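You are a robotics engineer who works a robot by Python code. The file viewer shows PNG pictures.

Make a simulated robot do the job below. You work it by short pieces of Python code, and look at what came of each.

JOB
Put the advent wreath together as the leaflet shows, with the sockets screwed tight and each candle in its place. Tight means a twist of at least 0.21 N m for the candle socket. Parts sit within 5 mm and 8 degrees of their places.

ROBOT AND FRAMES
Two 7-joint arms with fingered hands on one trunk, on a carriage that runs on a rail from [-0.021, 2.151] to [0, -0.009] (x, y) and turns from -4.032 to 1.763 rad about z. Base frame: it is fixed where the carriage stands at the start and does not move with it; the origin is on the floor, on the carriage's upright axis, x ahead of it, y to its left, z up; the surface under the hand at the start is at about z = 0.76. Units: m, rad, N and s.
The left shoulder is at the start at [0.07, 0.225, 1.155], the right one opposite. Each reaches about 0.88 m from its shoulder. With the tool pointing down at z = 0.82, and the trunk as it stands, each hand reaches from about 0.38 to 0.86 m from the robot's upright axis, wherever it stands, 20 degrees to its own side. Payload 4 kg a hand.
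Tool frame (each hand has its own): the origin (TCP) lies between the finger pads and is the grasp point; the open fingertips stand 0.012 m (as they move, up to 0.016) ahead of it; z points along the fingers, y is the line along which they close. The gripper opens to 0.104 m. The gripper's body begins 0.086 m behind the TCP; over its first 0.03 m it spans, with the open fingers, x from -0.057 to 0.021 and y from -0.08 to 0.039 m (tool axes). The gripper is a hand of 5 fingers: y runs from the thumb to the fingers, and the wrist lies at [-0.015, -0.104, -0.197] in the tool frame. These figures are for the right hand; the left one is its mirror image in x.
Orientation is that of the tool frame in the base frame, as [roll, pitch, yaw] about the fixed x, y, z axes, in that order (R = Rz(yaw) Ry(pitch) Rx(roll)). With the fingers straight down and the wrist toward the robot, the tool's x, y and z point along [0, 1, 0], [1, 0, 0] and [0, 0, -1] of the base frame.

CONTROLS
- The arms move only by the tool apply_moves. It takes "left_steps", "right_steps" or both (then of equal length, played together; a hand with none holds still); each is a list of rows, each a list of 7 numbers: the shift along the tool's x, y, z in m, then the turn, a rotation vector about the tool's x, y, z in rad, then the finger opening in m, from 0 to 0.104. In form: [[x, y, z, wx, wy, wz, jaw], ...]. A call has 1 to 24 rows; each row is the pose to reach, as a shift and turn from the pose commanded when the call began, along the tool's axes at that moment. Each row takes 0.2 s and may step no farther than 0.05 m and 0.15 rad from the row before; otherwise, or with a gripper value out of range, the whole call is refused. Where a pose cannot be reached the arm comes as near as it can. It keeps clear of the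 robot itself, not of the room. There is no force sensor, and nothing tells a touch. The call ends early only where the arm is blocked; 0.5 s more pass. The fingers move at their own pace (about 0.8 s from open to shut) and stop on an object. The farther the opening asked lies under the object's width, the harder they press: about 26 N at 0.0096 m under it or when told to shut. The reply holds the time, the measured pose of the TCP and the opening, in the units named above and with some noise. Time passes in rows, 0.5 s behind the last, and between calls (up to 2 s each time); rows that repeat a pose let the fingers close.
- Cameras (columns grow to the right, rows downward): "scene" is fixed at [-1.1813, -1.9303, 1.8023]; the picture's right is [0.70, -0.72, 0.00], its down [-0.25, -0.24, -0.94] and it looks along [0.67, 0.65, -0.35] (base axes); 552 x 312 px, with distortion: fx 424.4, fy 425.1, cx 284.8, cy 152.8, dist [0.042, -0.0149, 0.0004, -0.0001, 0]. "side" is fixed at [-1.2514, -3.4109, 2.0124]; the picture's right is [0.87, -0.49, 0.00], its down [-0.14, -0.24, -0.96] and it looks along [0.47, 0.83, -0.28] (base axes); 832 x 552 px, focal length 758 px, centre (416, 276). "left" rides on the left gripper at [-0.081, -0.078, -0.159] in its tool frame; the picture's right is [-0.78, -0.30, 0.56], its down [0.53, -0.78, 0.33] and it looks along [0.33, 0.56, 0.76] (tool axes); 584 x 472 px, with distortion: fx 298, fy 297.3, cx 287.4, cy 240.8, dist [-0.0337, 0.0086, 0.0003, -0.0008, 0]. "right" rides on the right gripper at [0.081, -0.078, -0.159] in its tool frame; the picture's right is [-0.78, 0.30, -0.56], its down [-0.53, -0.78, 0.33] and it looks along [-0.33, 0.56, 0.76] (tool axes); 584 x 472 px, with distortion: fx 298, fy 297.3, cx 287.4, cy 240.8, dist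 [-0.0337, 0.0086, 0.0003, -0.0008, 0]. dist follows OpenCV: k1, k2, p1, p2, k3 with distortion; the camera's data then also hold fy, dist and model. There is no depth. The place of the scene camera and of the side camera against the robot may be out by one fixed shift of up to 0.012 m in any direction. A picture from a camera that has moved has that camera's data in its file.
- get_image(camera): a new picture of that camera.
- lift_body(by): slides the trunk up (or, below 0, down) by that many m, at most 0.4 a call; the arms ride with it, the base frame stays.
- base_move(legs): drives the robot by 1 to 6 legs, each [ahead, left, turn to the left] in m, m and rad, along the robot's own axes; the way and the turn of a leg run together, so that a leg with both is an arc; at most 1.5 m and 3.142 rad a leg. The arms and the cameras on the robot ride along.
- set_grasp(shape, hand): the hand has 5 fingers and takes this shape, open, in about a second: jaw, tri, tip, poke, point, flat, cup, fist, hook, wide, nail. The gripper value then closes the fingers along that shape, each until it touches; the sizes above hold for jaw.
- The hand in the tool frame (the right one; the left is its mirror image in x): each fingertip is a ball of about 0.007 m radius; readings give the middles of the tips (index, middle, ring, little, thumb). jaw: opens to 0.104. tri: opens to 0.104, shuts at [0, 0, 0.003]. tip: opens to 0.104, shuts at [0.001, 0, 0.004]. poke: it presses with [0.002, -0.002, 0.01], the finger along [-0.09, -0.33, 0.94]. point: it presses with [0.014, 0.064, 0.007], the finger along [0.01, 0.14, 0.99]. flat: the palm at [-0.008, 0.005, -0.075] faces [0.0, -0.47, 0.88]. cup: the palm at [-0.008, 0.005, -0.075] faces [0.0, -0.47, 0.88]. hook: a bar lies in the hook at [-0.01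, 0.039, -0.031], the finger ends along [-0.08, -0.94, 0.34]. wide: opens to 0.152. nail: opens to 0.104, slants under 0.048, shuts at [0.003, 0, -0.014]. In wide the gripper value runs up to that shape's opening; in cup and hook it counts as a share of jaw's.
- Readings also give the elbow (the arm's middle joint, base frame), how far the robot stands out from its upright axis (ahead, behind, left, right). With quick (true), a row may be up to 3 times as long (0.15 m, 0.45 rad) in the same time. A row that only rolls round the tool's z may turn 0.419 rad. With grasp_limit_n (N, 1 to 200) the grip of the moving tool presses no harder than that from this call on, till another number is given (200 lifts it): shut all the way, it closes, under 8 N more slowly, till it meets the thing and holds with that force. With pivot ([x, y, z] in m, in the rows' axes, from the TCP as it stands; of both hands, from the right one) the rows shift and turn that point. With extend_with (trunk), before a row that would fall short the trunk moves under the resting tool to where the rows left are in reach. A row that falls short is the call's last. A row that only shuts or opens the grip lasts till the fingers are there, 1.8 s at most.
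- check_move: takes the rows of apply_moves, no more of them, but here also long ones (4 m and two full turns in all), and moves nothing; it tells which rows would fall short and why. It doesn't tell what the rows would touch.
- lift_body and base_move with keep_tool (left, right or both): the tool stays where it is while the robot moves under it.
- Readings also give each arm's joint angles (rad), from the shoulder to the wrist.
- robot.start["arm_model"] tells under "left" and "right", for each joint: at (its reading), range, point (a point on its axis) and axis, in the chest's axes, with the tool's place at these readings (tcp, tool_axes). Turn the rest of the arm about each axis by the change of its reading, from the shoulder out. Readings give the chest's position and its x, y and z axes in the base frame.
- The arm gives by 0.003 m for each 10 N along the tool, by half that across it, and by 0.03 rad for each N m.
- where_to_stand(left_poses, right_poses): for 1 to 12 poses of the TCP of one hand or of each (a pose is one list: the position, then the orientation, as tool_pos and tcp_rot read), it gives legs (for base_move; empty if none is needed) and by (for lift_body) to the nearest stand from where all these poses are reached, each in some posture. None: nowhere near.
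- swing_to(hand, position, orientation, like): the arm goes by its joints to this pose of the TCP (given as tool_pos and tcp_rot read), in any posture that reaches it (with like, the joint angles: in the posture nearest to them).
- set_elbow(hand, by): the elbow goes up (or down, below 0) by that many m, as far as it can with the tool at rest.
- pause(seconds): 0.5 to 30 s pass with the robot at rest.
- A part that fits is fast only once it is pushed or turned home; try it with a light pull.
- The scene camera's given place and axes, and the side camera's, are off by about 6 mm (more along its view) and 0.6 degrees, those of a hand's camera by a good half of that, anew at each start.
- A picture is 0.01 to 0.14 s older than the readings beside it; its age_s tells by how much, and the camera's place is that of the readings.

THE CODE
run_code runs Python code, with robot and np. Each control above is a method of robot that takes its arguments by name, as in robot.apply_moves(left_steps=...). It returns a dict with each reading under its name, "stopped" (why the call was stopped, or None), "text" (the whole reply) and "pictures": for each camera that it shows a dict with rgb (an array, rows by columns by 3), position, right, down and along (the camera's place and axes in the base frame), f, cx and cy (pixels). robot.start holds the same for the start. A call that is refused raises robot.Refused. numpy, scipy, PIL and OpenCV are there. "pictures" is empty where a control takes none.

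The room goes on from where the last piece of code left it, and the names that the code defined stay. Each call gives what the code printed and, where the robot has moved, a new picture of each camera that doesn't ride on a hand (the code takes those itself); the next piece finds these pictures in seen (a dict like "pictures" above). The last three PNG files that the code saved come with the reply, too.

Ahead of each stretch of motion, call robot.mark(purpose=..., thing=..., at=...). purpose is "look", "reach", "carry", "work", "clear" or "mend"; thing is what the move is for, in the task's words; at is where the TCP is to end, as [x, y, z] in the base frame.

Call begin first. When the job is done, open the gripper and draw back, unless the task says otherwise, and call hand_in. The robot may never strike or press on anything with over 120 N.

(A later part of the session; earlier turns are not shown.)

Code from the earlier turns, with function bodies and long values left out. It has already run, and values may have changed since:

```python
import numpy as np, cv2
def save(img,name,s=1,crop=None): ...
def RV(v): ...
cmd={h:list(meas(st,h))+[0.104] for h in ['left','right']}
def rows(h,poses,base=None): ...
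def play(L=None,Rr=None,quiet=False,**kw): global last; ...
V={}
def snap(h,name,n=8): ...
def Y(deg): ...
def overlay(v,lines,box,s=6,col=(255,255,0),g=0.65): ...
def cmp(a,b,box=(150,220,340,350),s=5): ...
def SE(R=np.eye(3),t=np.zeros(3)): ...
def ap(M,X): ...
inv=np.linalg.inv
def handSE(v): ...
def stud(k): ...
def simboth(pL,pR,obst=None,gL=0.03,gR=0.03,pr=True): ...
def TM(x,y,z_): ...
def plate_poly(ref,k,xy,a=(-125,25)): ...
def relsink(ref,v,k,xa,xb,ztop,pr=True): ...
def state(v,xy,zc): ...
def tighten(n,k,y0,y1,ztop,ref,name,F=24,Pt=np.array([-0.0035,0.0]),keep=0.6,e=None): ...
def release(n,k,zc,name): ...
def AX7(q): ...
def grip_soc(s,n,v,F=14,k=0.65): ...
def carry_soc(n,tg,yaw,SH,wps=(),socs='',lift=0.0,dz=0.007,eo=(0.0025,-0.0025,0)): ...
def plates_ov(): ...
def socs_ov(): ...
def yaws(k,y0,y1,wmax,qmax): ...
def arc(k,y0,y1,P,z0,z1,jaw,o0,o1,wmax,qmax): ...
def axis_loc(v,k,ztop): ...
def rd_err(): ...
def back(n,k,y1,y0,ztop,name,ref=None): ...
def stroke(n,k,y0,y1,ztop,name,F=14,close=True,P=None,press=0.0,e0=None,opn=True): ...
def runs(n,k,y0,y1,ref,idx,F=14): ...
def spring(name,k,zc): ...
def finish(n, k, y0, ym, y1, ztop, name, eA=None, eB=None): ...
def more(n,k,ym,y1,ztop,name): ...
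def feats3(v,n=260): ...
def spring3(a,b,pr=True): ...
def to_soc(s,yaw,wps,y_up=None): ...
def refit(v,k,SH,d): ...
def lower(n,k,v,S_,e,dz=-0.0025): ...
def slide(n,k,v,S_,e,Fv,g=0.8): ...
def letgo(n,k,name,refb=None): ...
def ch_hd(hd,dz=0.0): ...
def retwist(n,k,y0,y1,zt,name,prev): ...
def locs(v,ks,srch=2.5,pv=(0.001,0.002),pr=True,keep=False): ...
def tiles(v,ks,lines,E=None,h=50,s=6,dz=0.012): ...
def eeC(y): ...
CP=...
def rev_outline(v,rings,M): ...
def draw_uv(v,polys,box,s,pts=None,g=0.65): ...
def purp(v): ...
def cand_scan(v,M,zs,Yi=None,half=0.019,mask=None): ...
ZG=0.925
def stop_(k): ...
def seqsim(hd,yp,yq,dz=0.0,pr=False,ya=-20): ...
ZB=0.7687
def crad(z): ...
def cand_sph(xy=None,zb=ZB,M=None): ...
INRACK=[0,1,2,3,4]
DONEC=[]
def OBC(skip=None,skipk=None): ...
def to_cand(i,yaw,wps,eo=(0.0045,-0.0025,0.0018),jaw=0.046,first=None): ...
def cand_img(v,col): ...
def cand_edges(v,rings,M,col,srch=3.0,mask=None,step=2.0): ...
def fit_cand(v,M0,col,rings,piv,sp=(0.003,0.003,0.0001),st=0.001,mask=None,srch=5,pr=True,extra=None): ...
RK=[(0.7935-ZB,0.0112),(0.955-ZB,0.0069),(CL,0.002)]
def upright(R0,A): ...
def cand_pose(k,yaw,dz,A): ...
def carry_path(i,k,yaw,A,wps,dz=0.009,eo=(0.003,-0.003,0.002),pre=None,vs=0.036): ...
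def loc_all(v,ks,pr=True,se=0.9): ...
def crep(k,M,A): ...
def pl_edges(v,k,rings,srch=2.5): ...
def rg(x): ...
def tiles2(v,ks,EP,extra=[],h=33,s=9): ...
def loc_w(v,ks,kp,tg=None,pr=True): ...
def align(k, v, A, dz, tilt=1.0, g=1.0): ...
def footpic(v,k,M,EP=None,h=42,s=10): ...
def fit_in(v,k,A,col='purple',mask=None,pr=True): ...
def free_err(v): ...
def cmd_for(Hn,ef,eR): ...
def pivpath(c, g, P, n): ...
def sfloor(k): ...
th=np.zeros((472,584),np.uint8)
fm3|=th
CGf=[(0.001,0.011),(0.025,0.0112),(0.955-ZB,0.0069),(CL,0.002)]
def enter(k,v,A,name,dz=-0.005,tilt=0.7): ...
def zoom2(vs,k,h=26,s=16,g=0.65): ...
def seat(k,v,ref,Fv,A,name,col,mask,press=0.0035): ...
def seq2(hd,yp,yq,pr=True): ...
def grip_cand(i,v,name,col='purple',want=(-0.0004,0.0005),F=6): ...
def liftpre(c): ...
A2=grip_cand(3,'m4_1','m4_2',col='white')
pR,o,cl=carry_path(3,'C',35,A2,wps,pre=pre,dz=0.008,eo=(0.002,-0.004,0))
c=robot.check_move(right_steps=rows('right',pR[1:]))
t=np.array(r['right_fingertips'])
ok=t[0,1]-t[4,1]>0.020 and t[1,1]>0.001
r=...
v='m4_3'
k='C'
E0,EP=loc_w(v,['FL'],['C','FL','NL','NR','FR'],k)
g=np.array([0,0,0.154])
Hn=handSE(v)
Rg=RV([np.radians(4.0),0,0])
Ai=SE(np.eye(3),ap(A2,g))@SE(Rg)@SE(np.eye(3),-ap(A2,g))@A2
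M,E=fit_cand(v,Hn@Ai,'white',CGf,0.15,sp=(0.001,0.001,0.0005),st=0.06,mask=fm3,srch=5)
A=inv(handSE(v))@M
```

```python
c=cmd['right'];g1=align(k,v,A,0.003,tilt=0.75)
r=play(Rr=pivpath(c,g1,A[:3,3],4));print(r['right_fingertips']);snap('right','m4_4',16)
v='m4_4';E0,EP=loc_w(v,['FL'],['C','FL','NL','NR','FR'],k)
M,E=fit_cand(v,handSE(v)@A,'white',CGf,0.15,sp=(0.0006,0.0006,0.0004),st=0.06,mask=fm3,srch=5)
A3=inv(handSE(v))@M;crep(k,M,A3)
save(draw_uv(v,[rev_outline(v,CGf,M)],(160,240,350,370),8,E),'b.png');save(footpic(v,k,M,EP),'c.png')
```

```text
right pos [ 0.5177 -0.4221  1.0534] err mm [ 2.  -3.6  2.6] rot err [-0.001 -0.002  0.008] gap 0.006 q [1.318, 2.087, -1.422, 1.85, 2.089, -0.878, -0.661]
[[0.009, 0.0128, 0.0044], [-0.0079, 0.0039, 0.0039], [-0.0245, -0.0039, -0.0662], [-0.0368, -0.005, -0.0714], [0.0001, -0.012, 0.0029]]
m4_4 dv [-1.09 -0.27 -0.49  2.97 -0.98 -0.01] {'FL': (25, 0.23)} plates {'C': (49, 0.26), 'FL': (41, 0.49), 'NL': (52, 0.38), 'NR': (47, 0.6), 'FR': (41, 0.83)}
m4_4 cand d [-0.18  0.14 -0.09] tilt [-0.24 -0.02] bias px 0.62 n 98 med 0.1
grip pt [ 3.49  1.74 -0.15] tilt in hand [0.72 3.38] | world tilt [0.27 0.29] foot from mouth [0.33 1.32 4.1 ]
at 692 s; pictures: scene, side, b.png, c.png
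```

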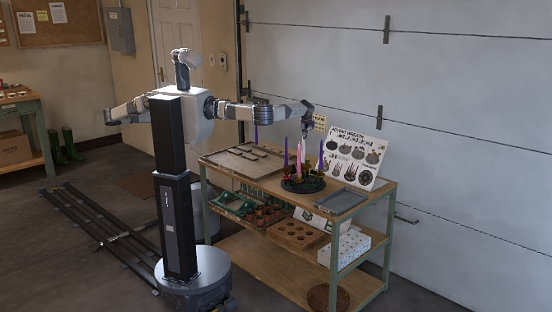

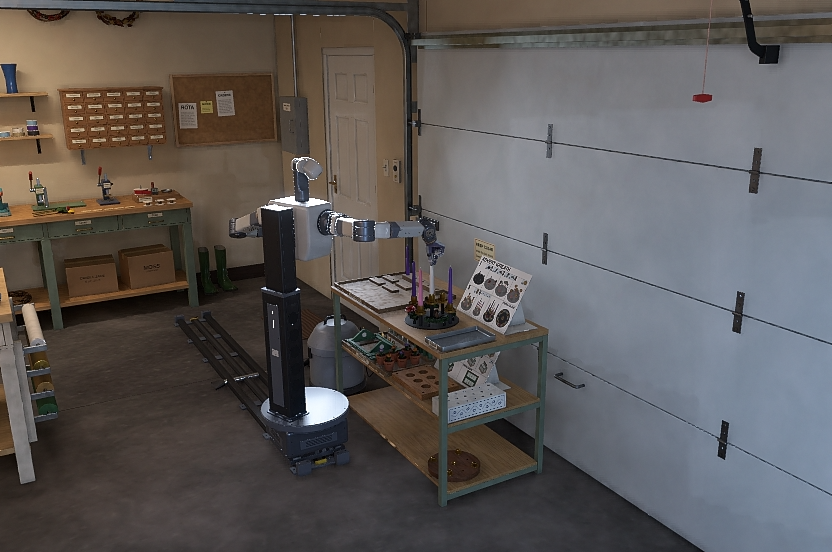

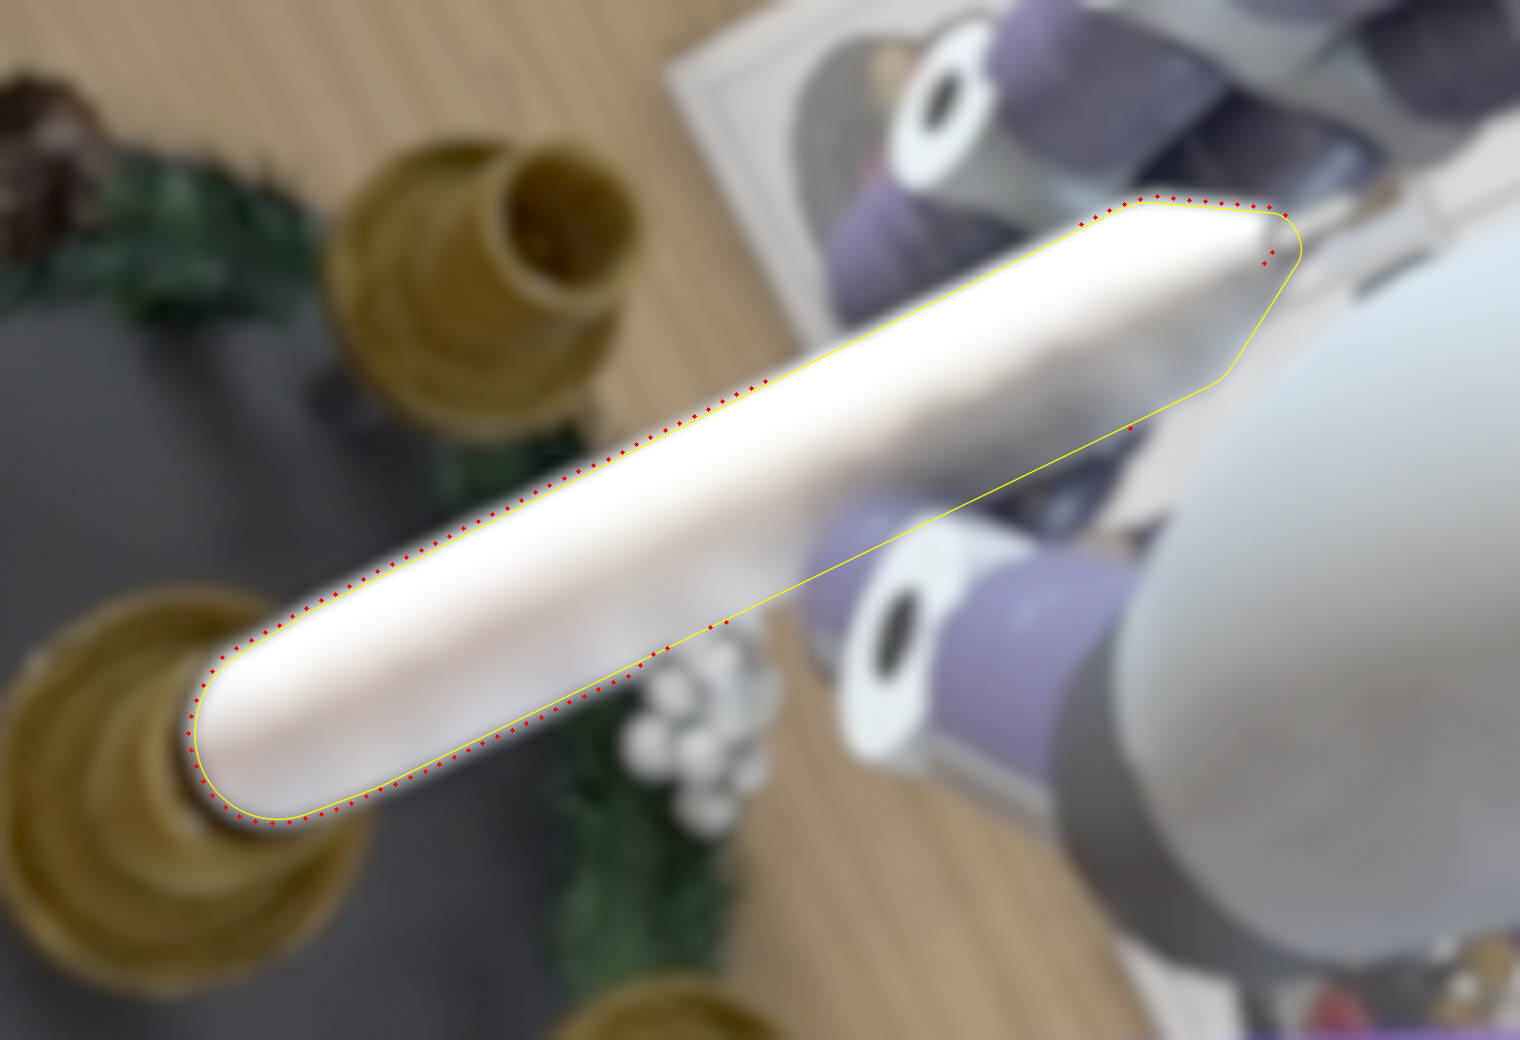

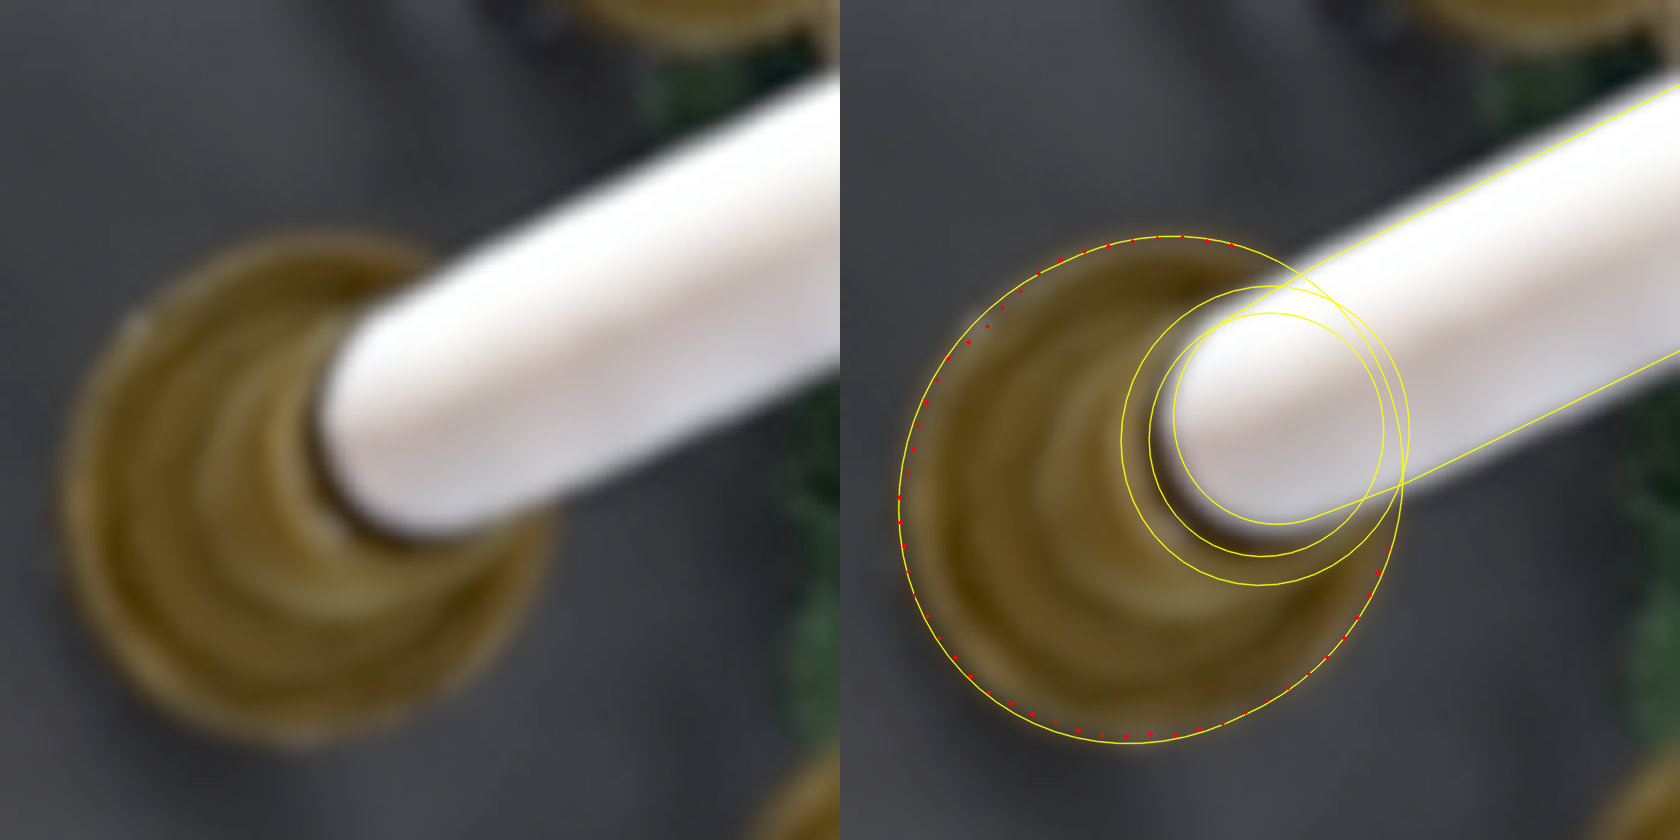

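```python
e,Fv=enter('C','m4_4',A3,'m4_5',dz=-0.0045,tilt=0.0)
```

```text
right pos [ 0.5172 -0.4259  1.0444] err mm [ 1.8 -6.   2.2] rot err [-0.001 -0.002  0.008] gap 0.0053 q [1.321, 2.087, -1.454, 1.845, 2.093, -0.857, -0.681]
[[0.0092, 0.0119, 0.0041], [-0.0079, 0.0039, 0.0039], [-0.0245, -0.0039, -0.0662], [-0.0368, -0.005, -0.0714], [0.0001, -0.012, 0.0029]]
m4_5 n 76 d [ 1.07  0.9  -0.12 -1.87 -1.72 -0.35] med res 0.14
err [ 0.7 -5.4  1.1] before [ 0.9 -4.4  2. ]
grip pt [ 3.49  1.74 -0.15] tilt in hand [0.72 3.38] | world tilt [0.39 0.32] foot from mouth [-0.46 -1.14 -5.47]
at 693 s; pictures: scene, side, b.png, c.png
```

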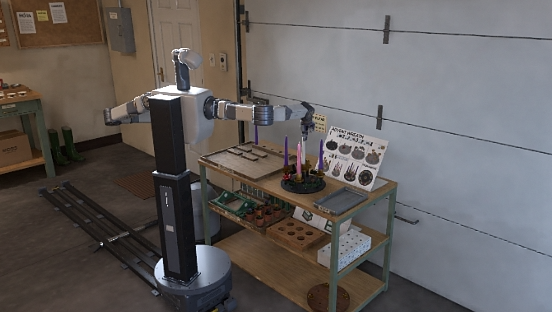

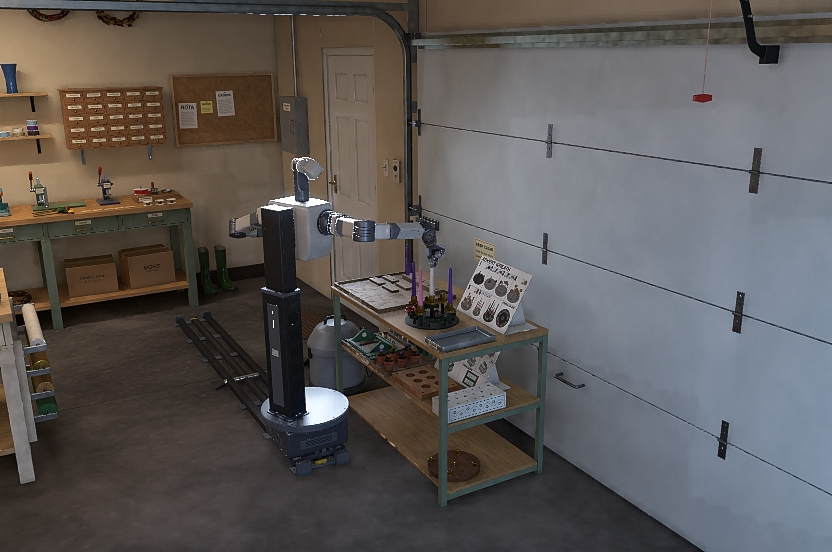

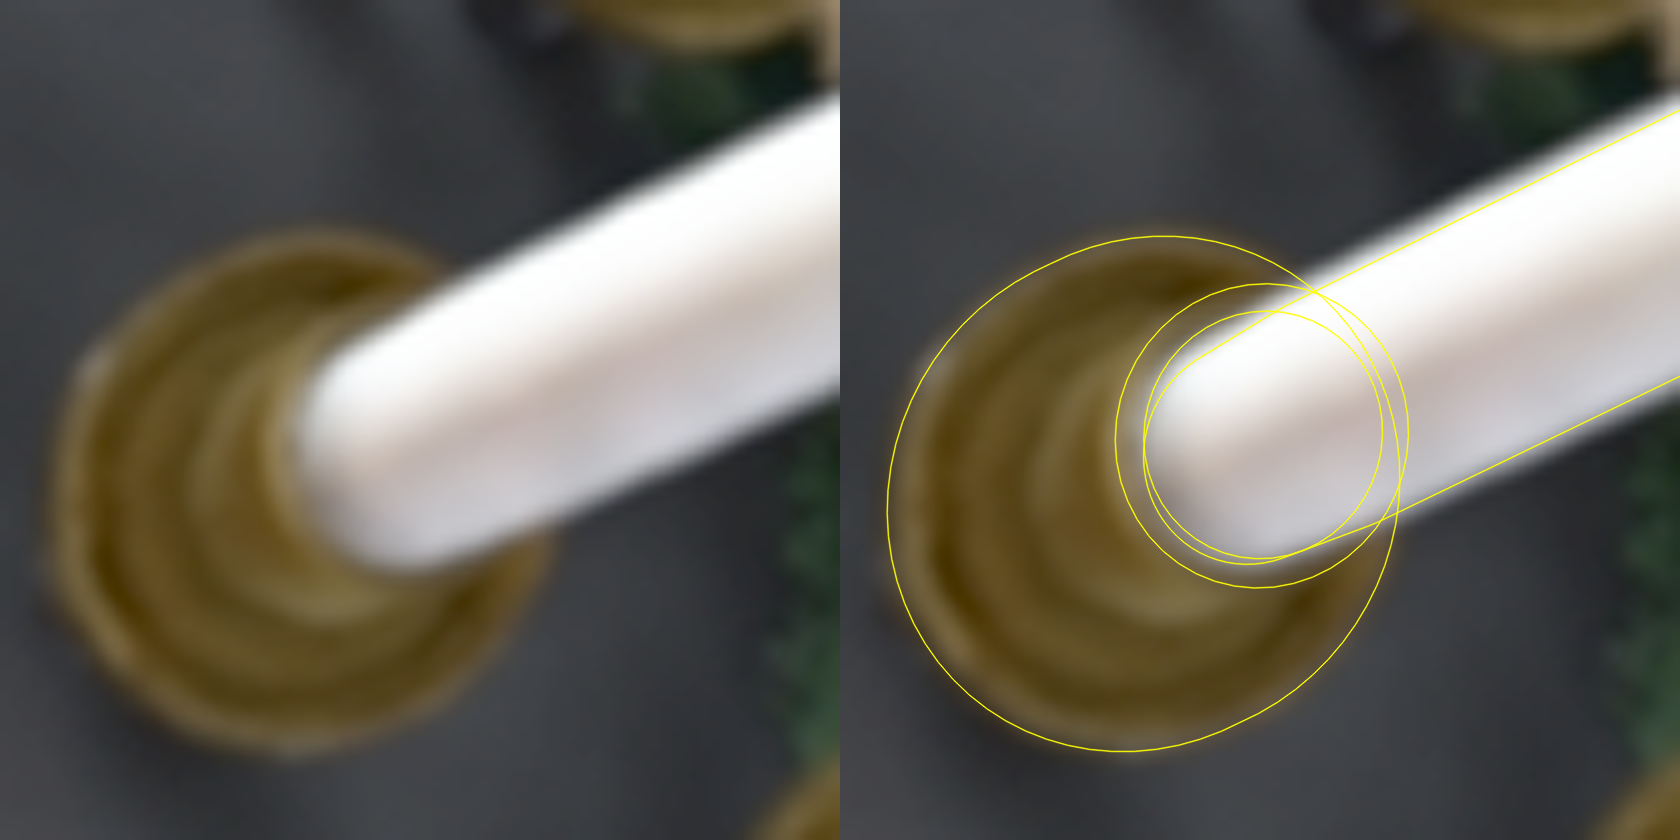

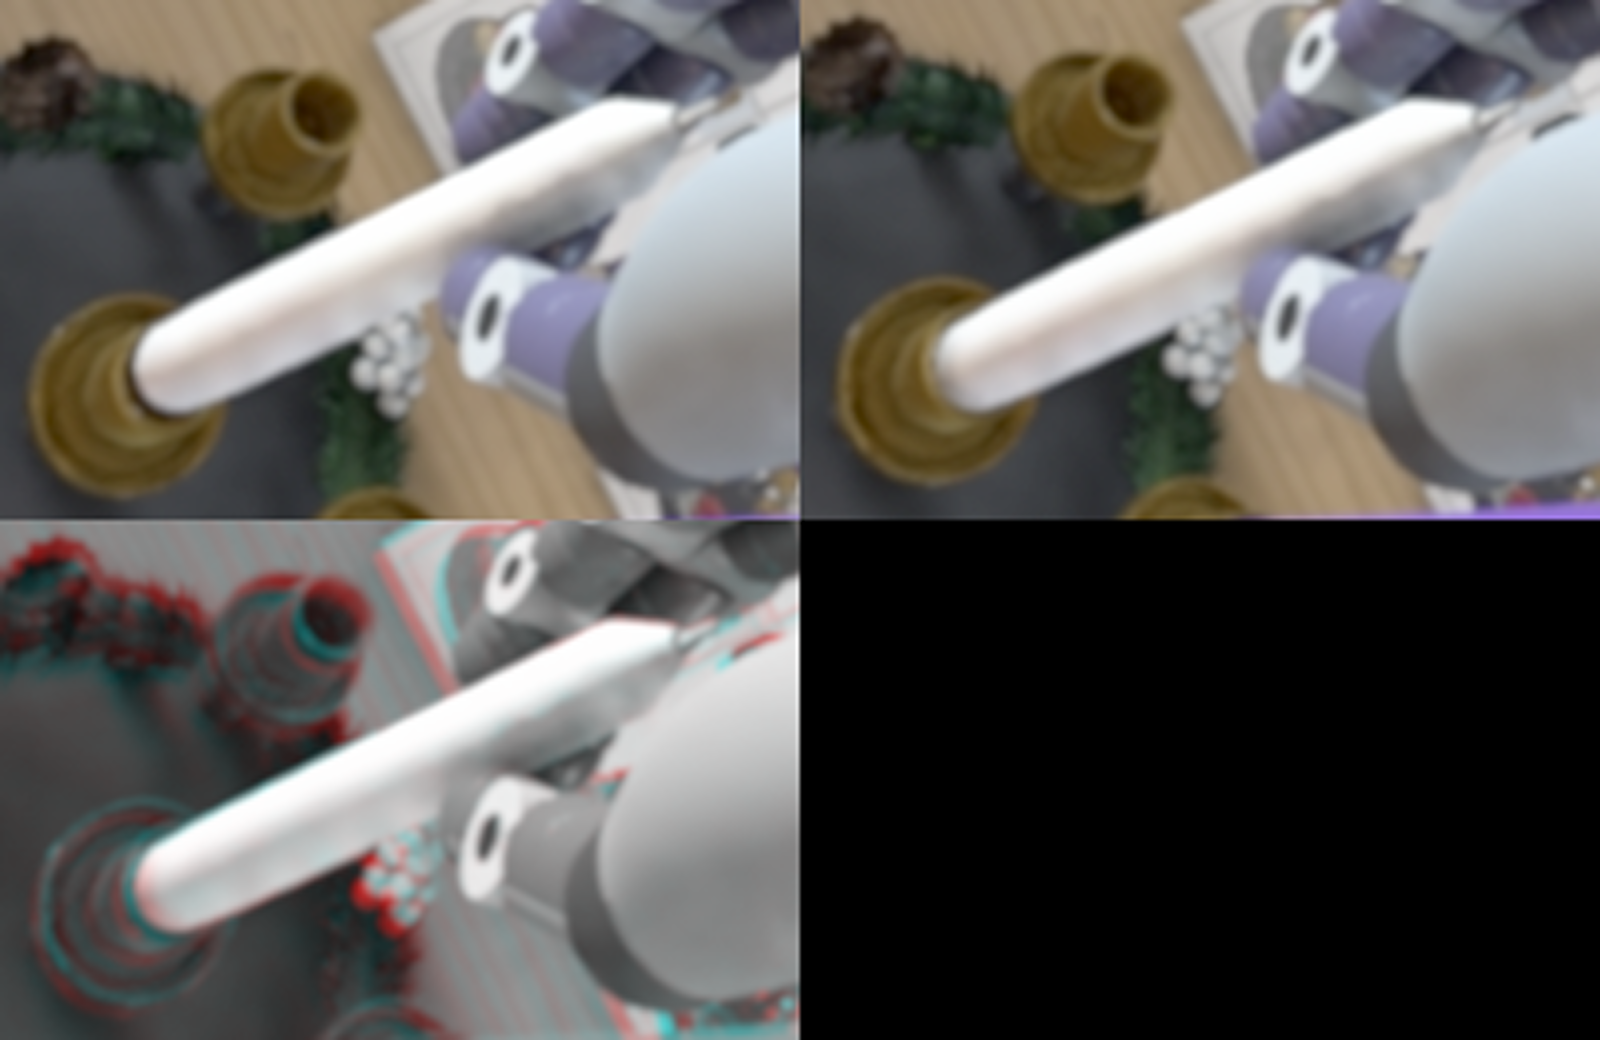

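```python
e=seat('C','m4_5','m4_4',Fv,A3,'m4_6','white',fm3)
v='m4_6';M0=TM(*stud('C')[:2],sfloor('C'))
M,E=fit_cand(v,M0,'white',CGf[1:],0.15,sp=(0.0012,0.0012,0.004),st=0.04,mask=fm3,srch=6);crep('C',M,inv(handSE(v))@M)
save(np.hstack([draw_uv(v,[rev_outline(v,CGf[1:],M0)],(170,240,350,360),5),draw_uv(v,[rev_outline(v,CGf[1:],M)],(170,240,350,360),5,E)]),'b.png')
```

```text
right pos [ 0.5171 -0.4235  1.0236] err mm [ 2.3 -3.9  3.9] rot err [-0.001 -0.005  0.007] gap 0.0056 q [1.325, 2.079, -1.515, 1.843, 2.094, -0.803, -0.71]
[[0.0092, 0.0119, 0.0041], [-0.0082, 0.0027, 0.0028], [-0.0245, -0.0039, -0.0662], [-0.0368, -0.005, -0.0714], [0.0001, -0.012, 0.0029]]
m4_6 n 68 d [ 0.52  0.79 -0.85 -2.92 -0.9  -2.91] med res 0.2
err [ 1.3 -5.2  4.5]
grip pt [ 3.49  1.74 -0.15] tilt in hand [0.72 3.38] | world tilt [0.25 0.35] foot from mouth [ -0.12  -0.76 -24.53]
m4_6 cand d [0.07 0.07 1.69] tilt [0.09 0.23] bias px 0.72 n 91 med 0.09
grip pt [ 3.68  1.39 -1.89] tilt in hand [0.37 3.12] | world tilt [ 0.23 -0.09] foot from mouth [ -0.54   0.31 -22.81]
at 695 s; pictures: scene, side, c.png, b.png
```

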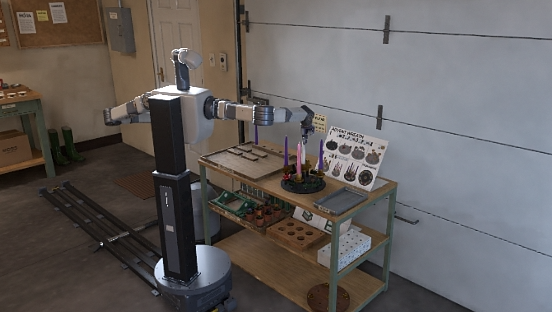

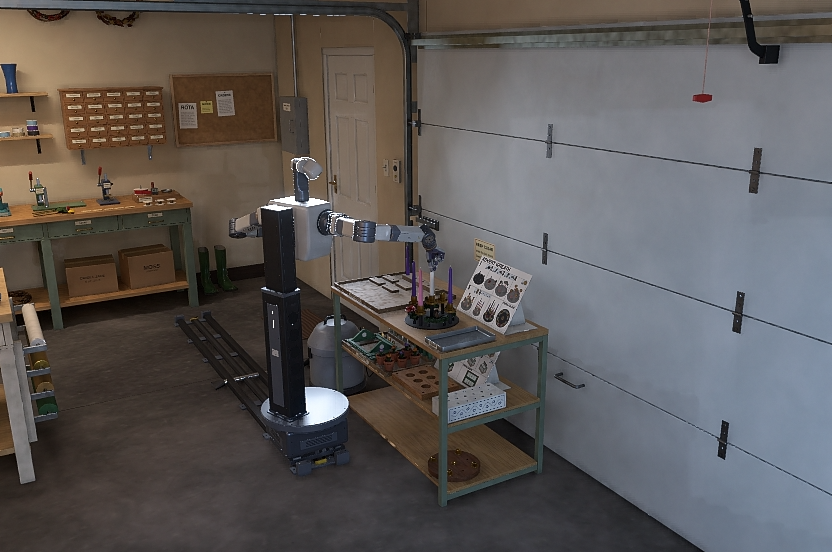

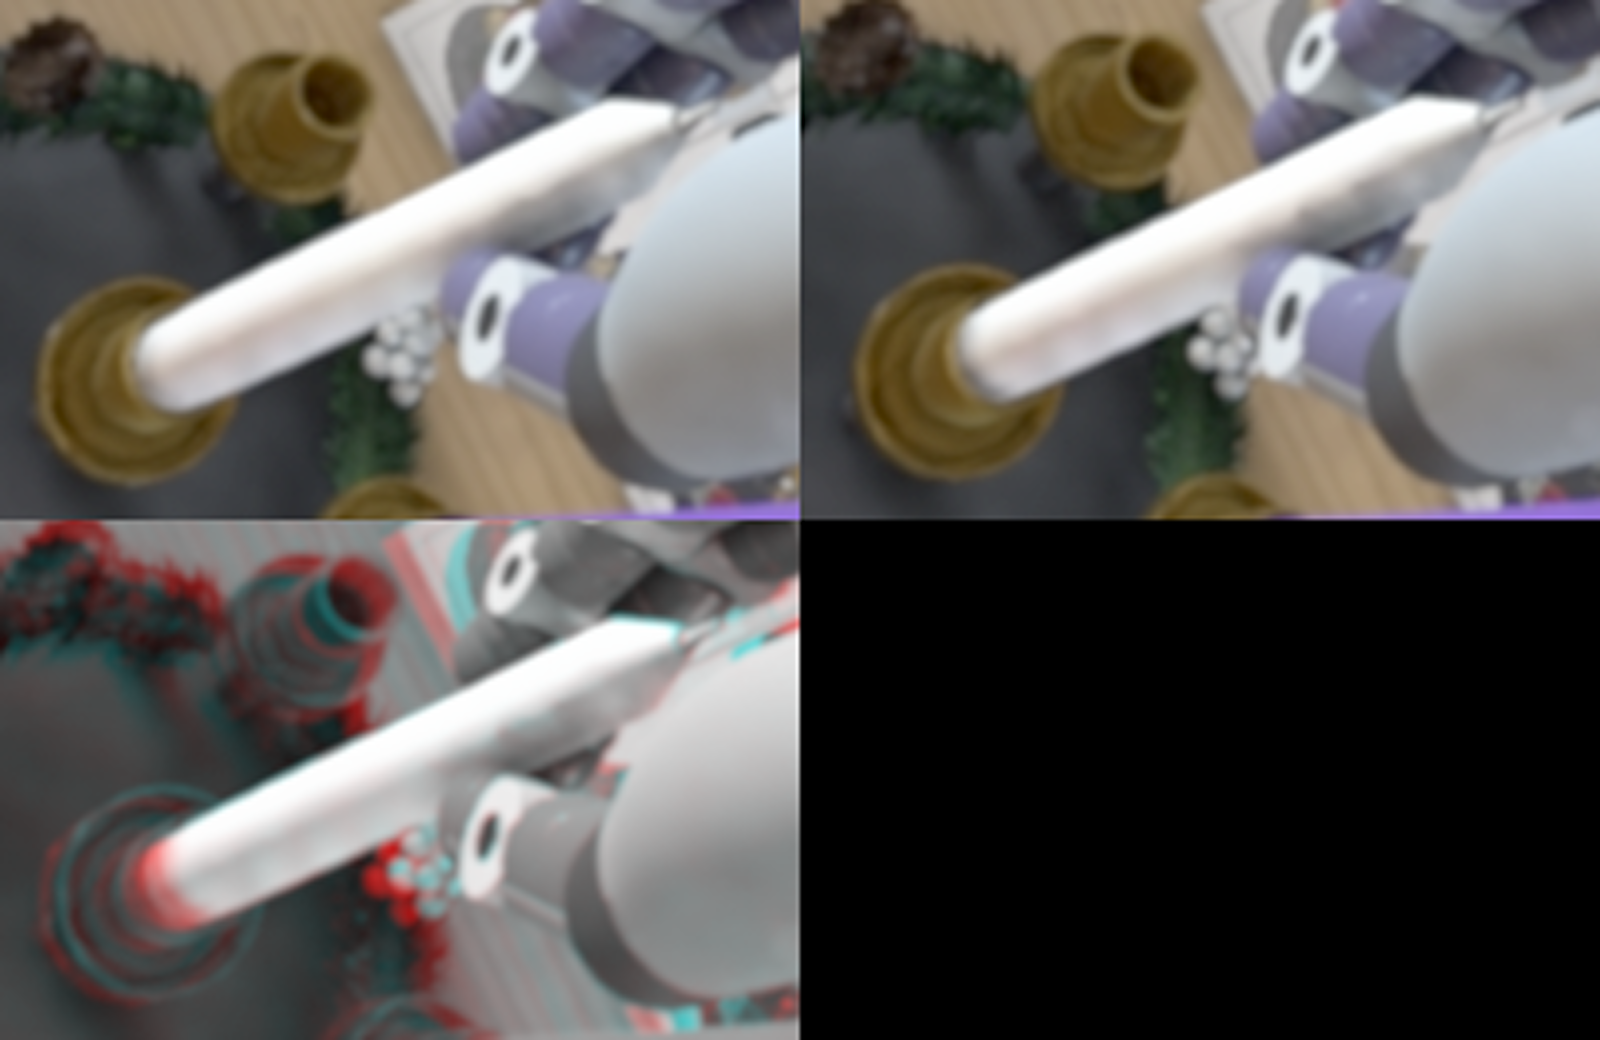

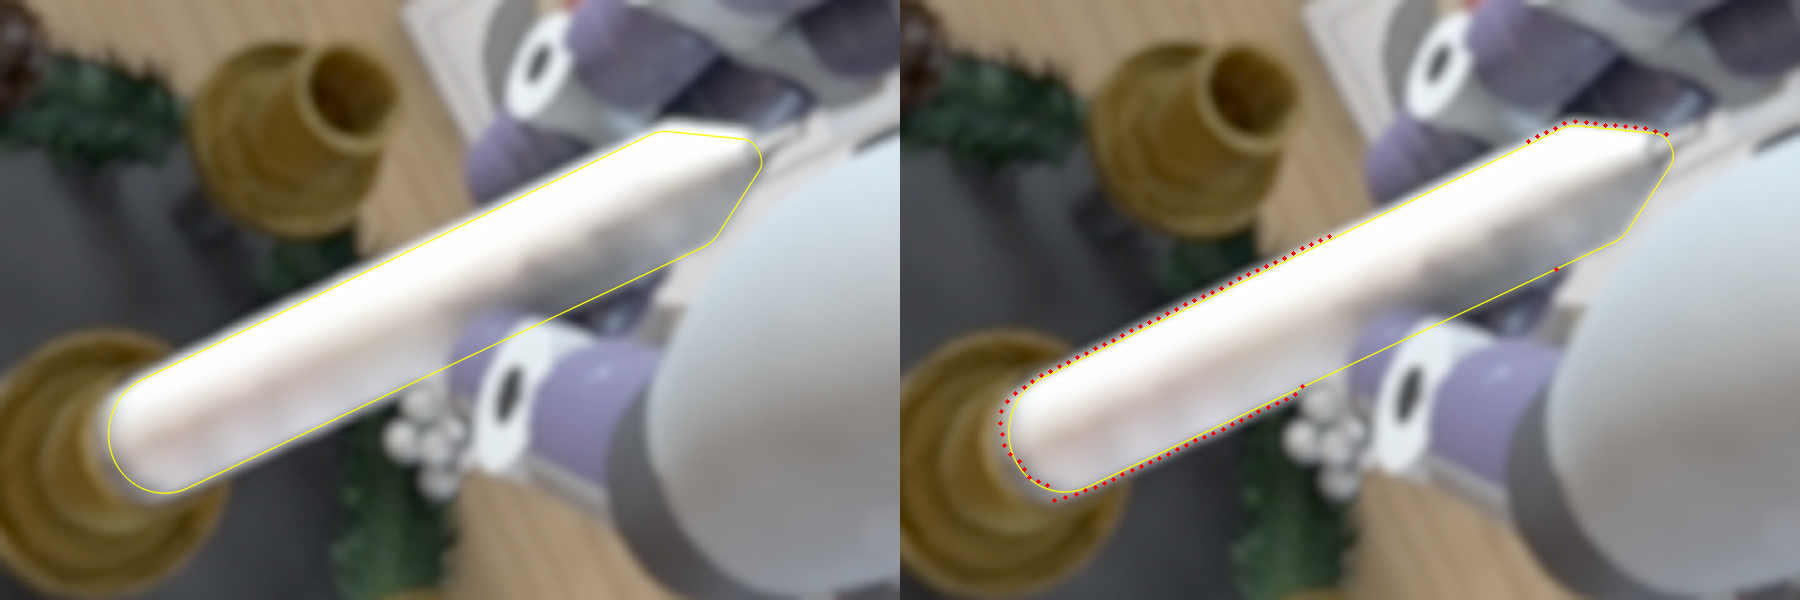

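```python
c=cmd['right'];DONEC.append('C')
rel=[[c[0].copy(),c[1],0.048]]
up=[[c[0]+[0,0,0.018],c[1],0.048],[c[0]+[0,0,0.05],c[1],0.048],[c[0]+[0.002,0.004,0.082],c[1],0.048]]
wp=[[np.array([0.545,-0.35,1.115]),Y(35),0.048],[np.array([0.64,-0.02,1.05]),Y(31),0.048]]
pR=to_cand(4,29,wp,first=rel+up,jaw=0.048,eo=(0.001,-0.0025,0))
o=simboth(None,pR,OBC());print(np.round(o[:,2],3));print(np.round([s[0] for s in pR],3))
print(robot.check_move(right_steps=rows('right',pR[-24:]))['text'][:200])
```

```text
rows 23 arm-arm 0.322 (row 22) obst L 0.235 R 0.010 (row 22) ik err [0.0001 0.0002] marg [0.49 0.46] 
 qL [-0.2   1.21 -0.18  2.02 -0.17 -0.34 -0.04] qR [ 1.25  0.06 -1.17  0.69  0.78 -0.97  0.52] elbows [-0.13  0.53  1.11] [ 0.45 -0.07  1.14]
[0.01  0.014 0.017 0.025 0.022 0.041 0.072 0.08  0.103 0.135 0.143 0.109 0.088 0.086 0.059 0.045 0.048 0.068 0.074 0.045 0.026 0.015 0.01 ]
[[ 0.515 -0.42   1.02 ]
 [ 0.515 -0.42   1.038]
 [ 0.515 -0.42   1.07 ]
 [ 0.517 -0.416  1.102]
 [ 0.523 -0.401  1.105]
 [ 0.538 -0.365  1.111]
 [ 0.552 -0.326  1.11 ]
 [ 0.563 -0.286  1.102]
 [ 0.575 -0.247  1.095]
 [ 0.586 -0.207  1.087]
 [ 0.598 -0.167  1.079]
 [ 0.609 -0.127  1.071]
 [ 0.621 -0.088  1.063]
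 [ 0.632 -0.048  1.055]
 [ 0.647 -0.01   1.045]
 [ 0.667  0.025  1.032]
 [ 0.688  0.059  1.017]
 [ 0.708  0.093  1.003]
 [ 0.729  0.127  0.989]
 [ 0.75   0.161  0.975]
 [ 0.757  0.195  0.957]
 [ 0.746  0.225  0.935]
 [ 0.741  0.236  0.925]]
every row is in reach
right fingertips at the last pose, as now bent (base frame): [[0.748, 0.245, 0.92], [0.749, 0.226, 0.921], [0.751, 0.208, 0.99], [0.755, 0.197, 0.995], [0.732, 0.225, 0.921]]
at 695 s; pictures: scene, side
```

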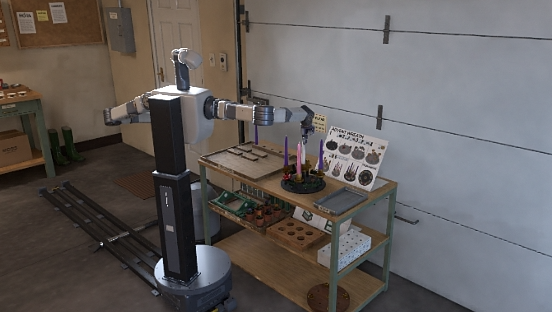

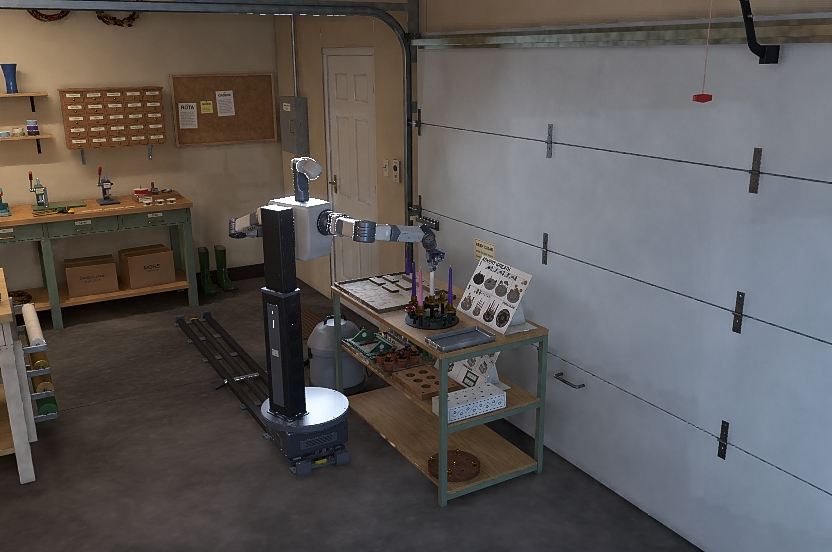

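```python
pR=to_cand(4,29,wp,first=rel+up,jaw=0.048,eo=(0.0003,-0.001,0))
robot.mark(purpose='clear',thing='white candle in the centre socket',at=[0.518,-0.42,1.103])
r=play(Rr=pR[:4]);snap('right','m4_7',6)
robot.mark(purpose='reach',thing='last purple candle in the rack',at=np.r_[CP[4],ZG].round(3).tolist())
r=play(Rr=pR[4:]);snap('right','m5_1',12)
v='m5_1'
M,E=fit_cand(v,TM(*CP[4],ZB),'purple',RK,0.156,srch=7,mask=cv2.dilate(th,np.ones((5,5),np.uint8)),st=0.0005);A=inv(handSE(v))@M;a=ap(A,np.array([0,0,0.154]));print('axis in hand',np.round(a*1e3,2))
save(draw_uv(v,[rev_outline(v,RK,M)],(150,220,370,380),5,E),'b.png')
v='m4_7';save(draw_uv(v,[rev_outline(v,CGf[1:],TM(*stud(k)[:2],sfloor(k))) for k in DONEC],(40,200,420,472),4),'c.png')
```

```text
right pos [ 0.5203 -0.4209  1.1051] err mm [ 3.5 -5.3  3.4] rot err [-0.003 -0.003  0.007] gap 0.0478 q [1.328, 2.084, -1.272, 1.836, 2.075, -1.018, -0.579]
right pos [0.7432 0.2294 0.9225] err mm [ 1.5 -4.6 -2.5] rot err [-0.004 -0.005  0.003] gap 0.0478 q [1.26, 0.077, -1.216, 0.698, 0.808, -0.956, 0.525]
m5_1 cand d [ 0.77  0.08 -0.01] tilt [ 0.03 -0.01] bias px 0.12 n 136 med 0.1
axis in hand [ 2.17  1.79 -0.37]
at 701 s; pictures: scene, side, b.png, c.png
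```

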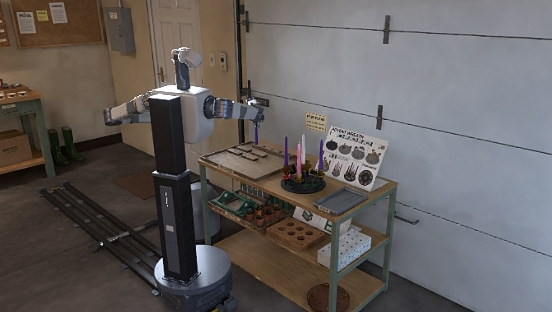

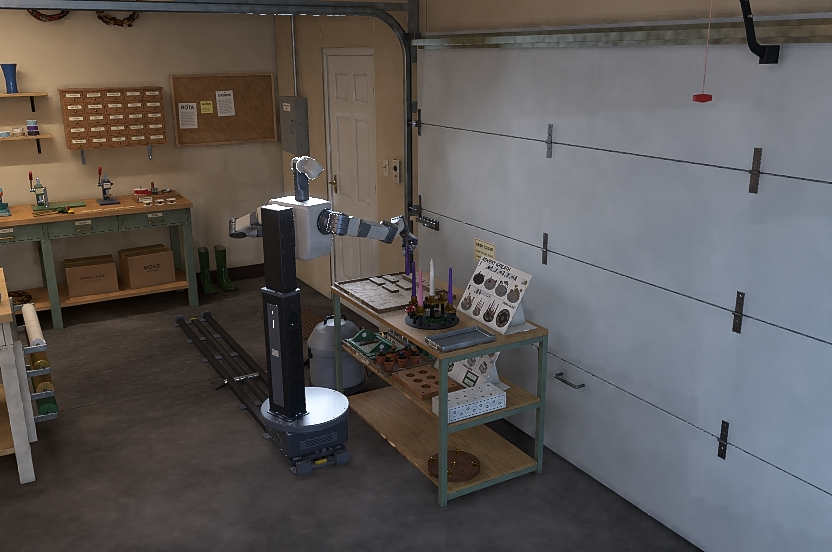

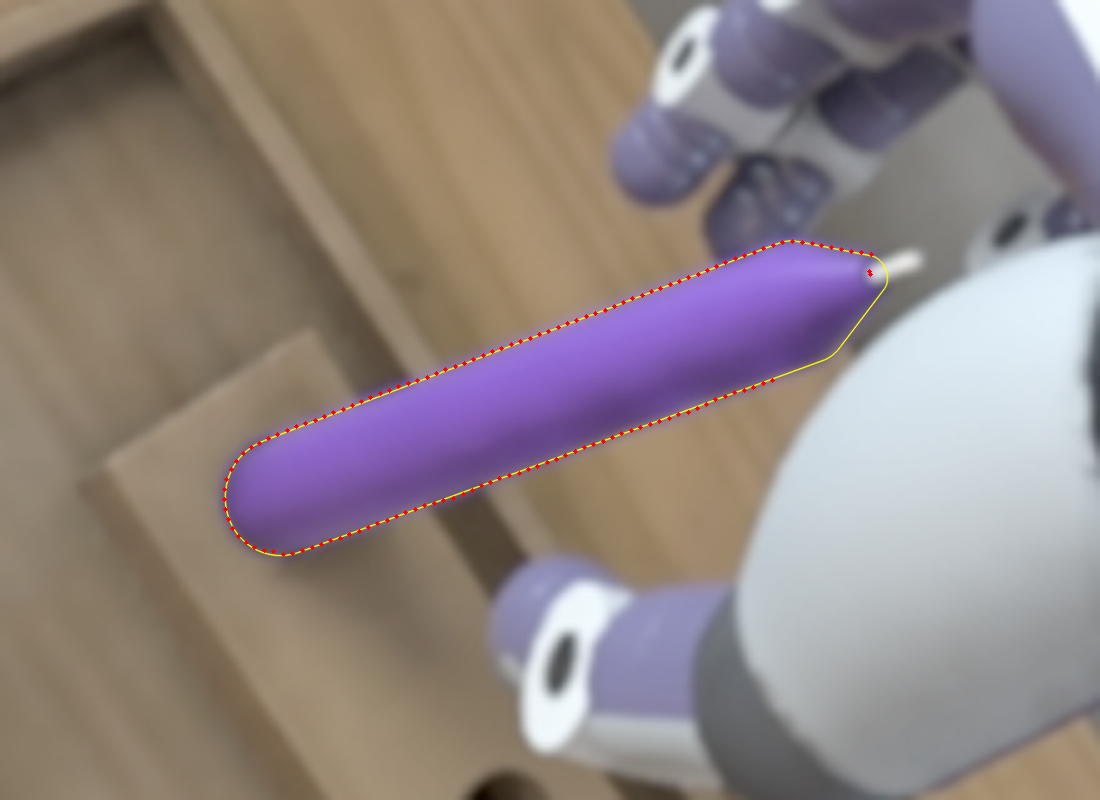

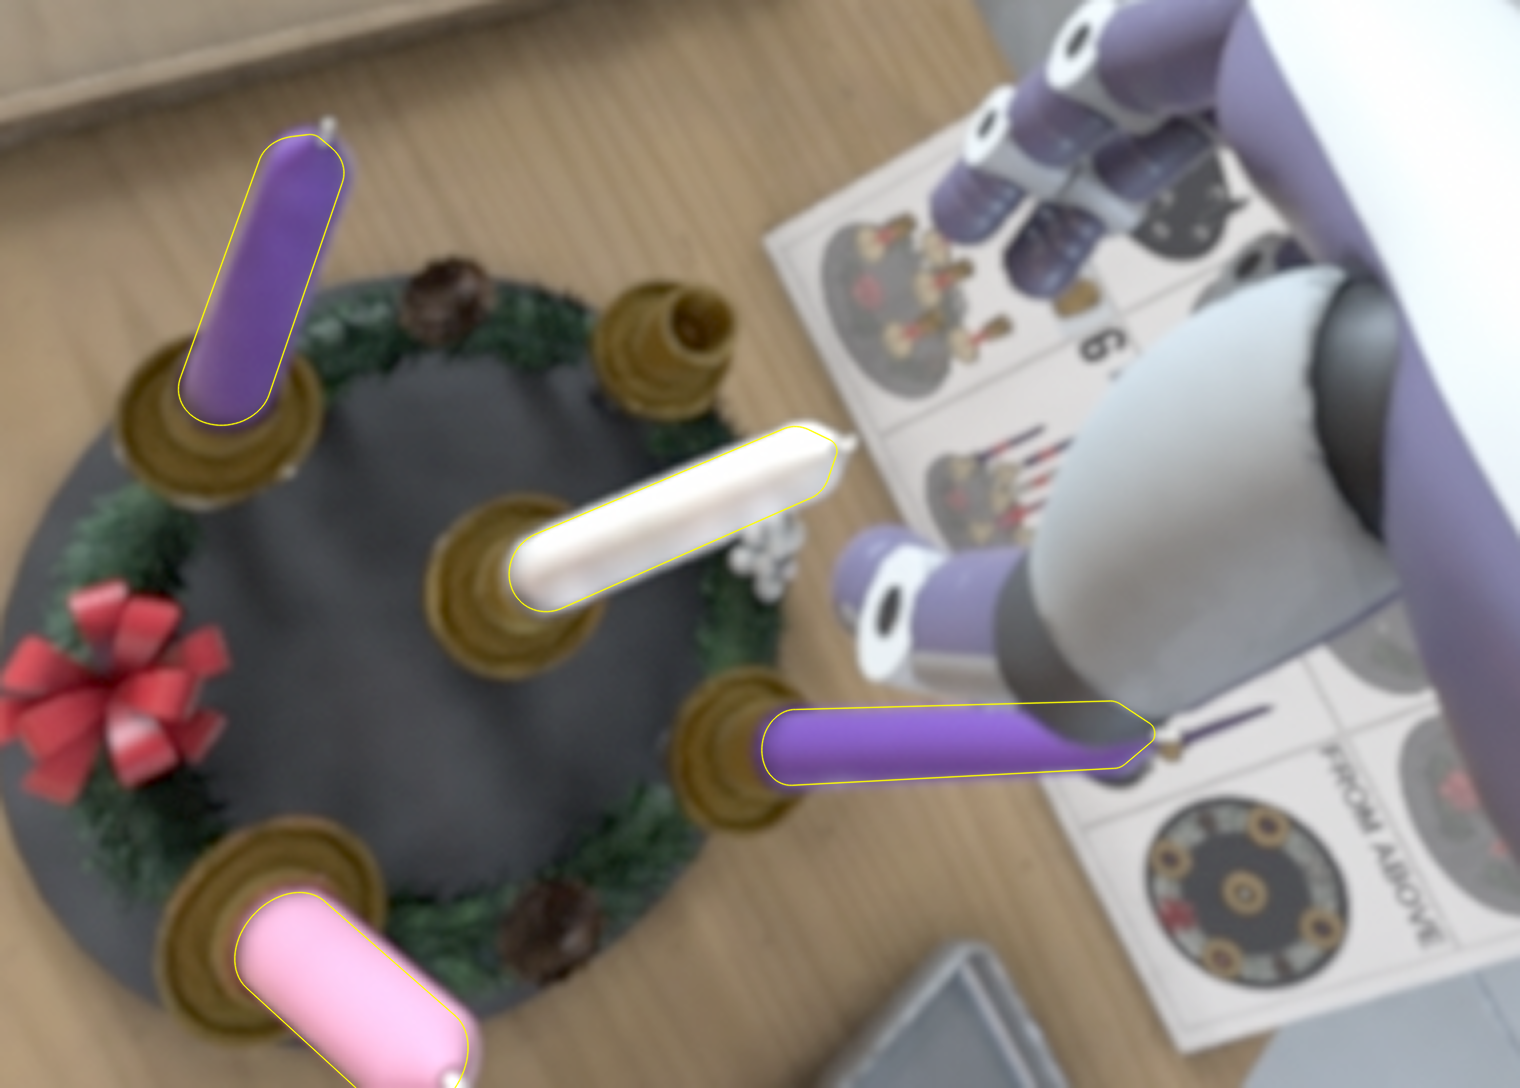

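```python
A2=grip_cand(4,'m5_1','m5_2',col='purple',want=(-0.0006,0.0003))
pre=liftpre(cmd['right'])
wps=[[np.array([0.735,0.19,1.01]),Y(29),0.0],[np.array([0.68,-0.03,1.06]),Y(29.5),0.0],[np.array([0.625,-0.28,1.068]),Y(30),0.0]]
INRACK=[4]
pR,o,cl=carry_path(4,'FL',30,A2,wps,pre=pre,dz=0.008,eo=(0.002,-0.004,0))
print(np.round([s[0] for s in pR],3));print(np.round(o[:,2],3))
```

```text
m5_1 cand d [ 0.77  0.08 -0.01] tilt [ 0.03 -0.01] bias px 0.12 n 136 med 0.1
axis in hand [ 2.17  1.79 -0.37]
right pos [0.744  0.2336 0.9239] err mm [ 2.3 -3.5 -1.1] rot err [-0.003 -0.007  0.003] gap 0.0056 q [1.262, 0.066, -1.215, 0.682, 0.808, -0.951, 0.522]
[[0.009, 0.0085, 0.0038], [-0.0094, 0.0045, 0.0044], [-0.0246, -0.0068, -0.0609], [-0.0355, -0.0074, -0.0671], [-0.0002, -0.0161, 0.0033]]
m5_2 cand d [-0.01 -0.8  -0.  ] tilt [-0.67 -1.54] bias px 0.15 n 82 med 0.13
axis in hand [ 2.3  -2.83 -0.33] [ 0.9227 -0.8928]
rows 25 arm-arm 0.323 (row 0) obst L 0.235 R 0.060 (row 24) ik err [0.0002 0.0002] marg [0.5  0.46] 
 qL [-0.19  1.21 -0.19  2.02 -0.17 -0.34 -0.05] qR [ 0.98  1.8  -1.13  1.73  1.86 -0.81 -0.29] elbows [-0.13  0.53  1.11] [ 0.22 -0.52  1.28]
candle clr [0.086 0.086 0.089 0.1   0.129 0.163 0.197 0.231 0.265 0.243 0.217 0.193 0.169 0.148 0.131 0.122 0.12  0.125 0.097 0.067 0.041 0.021 0.01  0.007 0.004]
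[[ 0.742  0.237  0.929]
 [ 0.742  0.237  0.939]
 [ 0.742  0.237  0.955]
 [ 0.741  0.229  0.965]
 [ 0.738  0.207  0.99 ]
 [ 0.732  0.18   1.011]
 [ 0.724  0.147  1.02 ]
 [ 0.716  0.113  1.028]
 [ 0.707  0.079  1.035]
 [ 0.699  0.045  1.043]
 [ 0.69   0.011  1.051]
 [ 0.682 -0.024  1.058]
 [ 0.674 -0.058  1.061]
 [ 0.666 -0.093  1.062]
 [ 0.658 -0.128  1.063]
 [ 0.651 -0.163  1.064]
 [ 0.643 -0.198  1.065]
 [ 0.635 -0.232  1.066]
 [ 0.628 -0.267  1.067]
 [ 0.62  -0.302  1.066]
 [ 0.613 -0.338  1.062]
 [ 0.608 -0.364  1.05 ]
 [ 0.607 -0.37   1.039]
 [ 0.607 -0.37   1.036]
 [ 0.607 -0.37   1.033]]
[0.15  0.158 0.173 0.185 0.184 0.157 0.125 0.097 0.076 0.063 0.061 0.069 0.087 0.091 0.096 0.112 0.136 0.145 0.139 0.121 0.09  0.067 0.061 0.06  0.06 ]
at 703 s; pictures: scene, side, b.png
```

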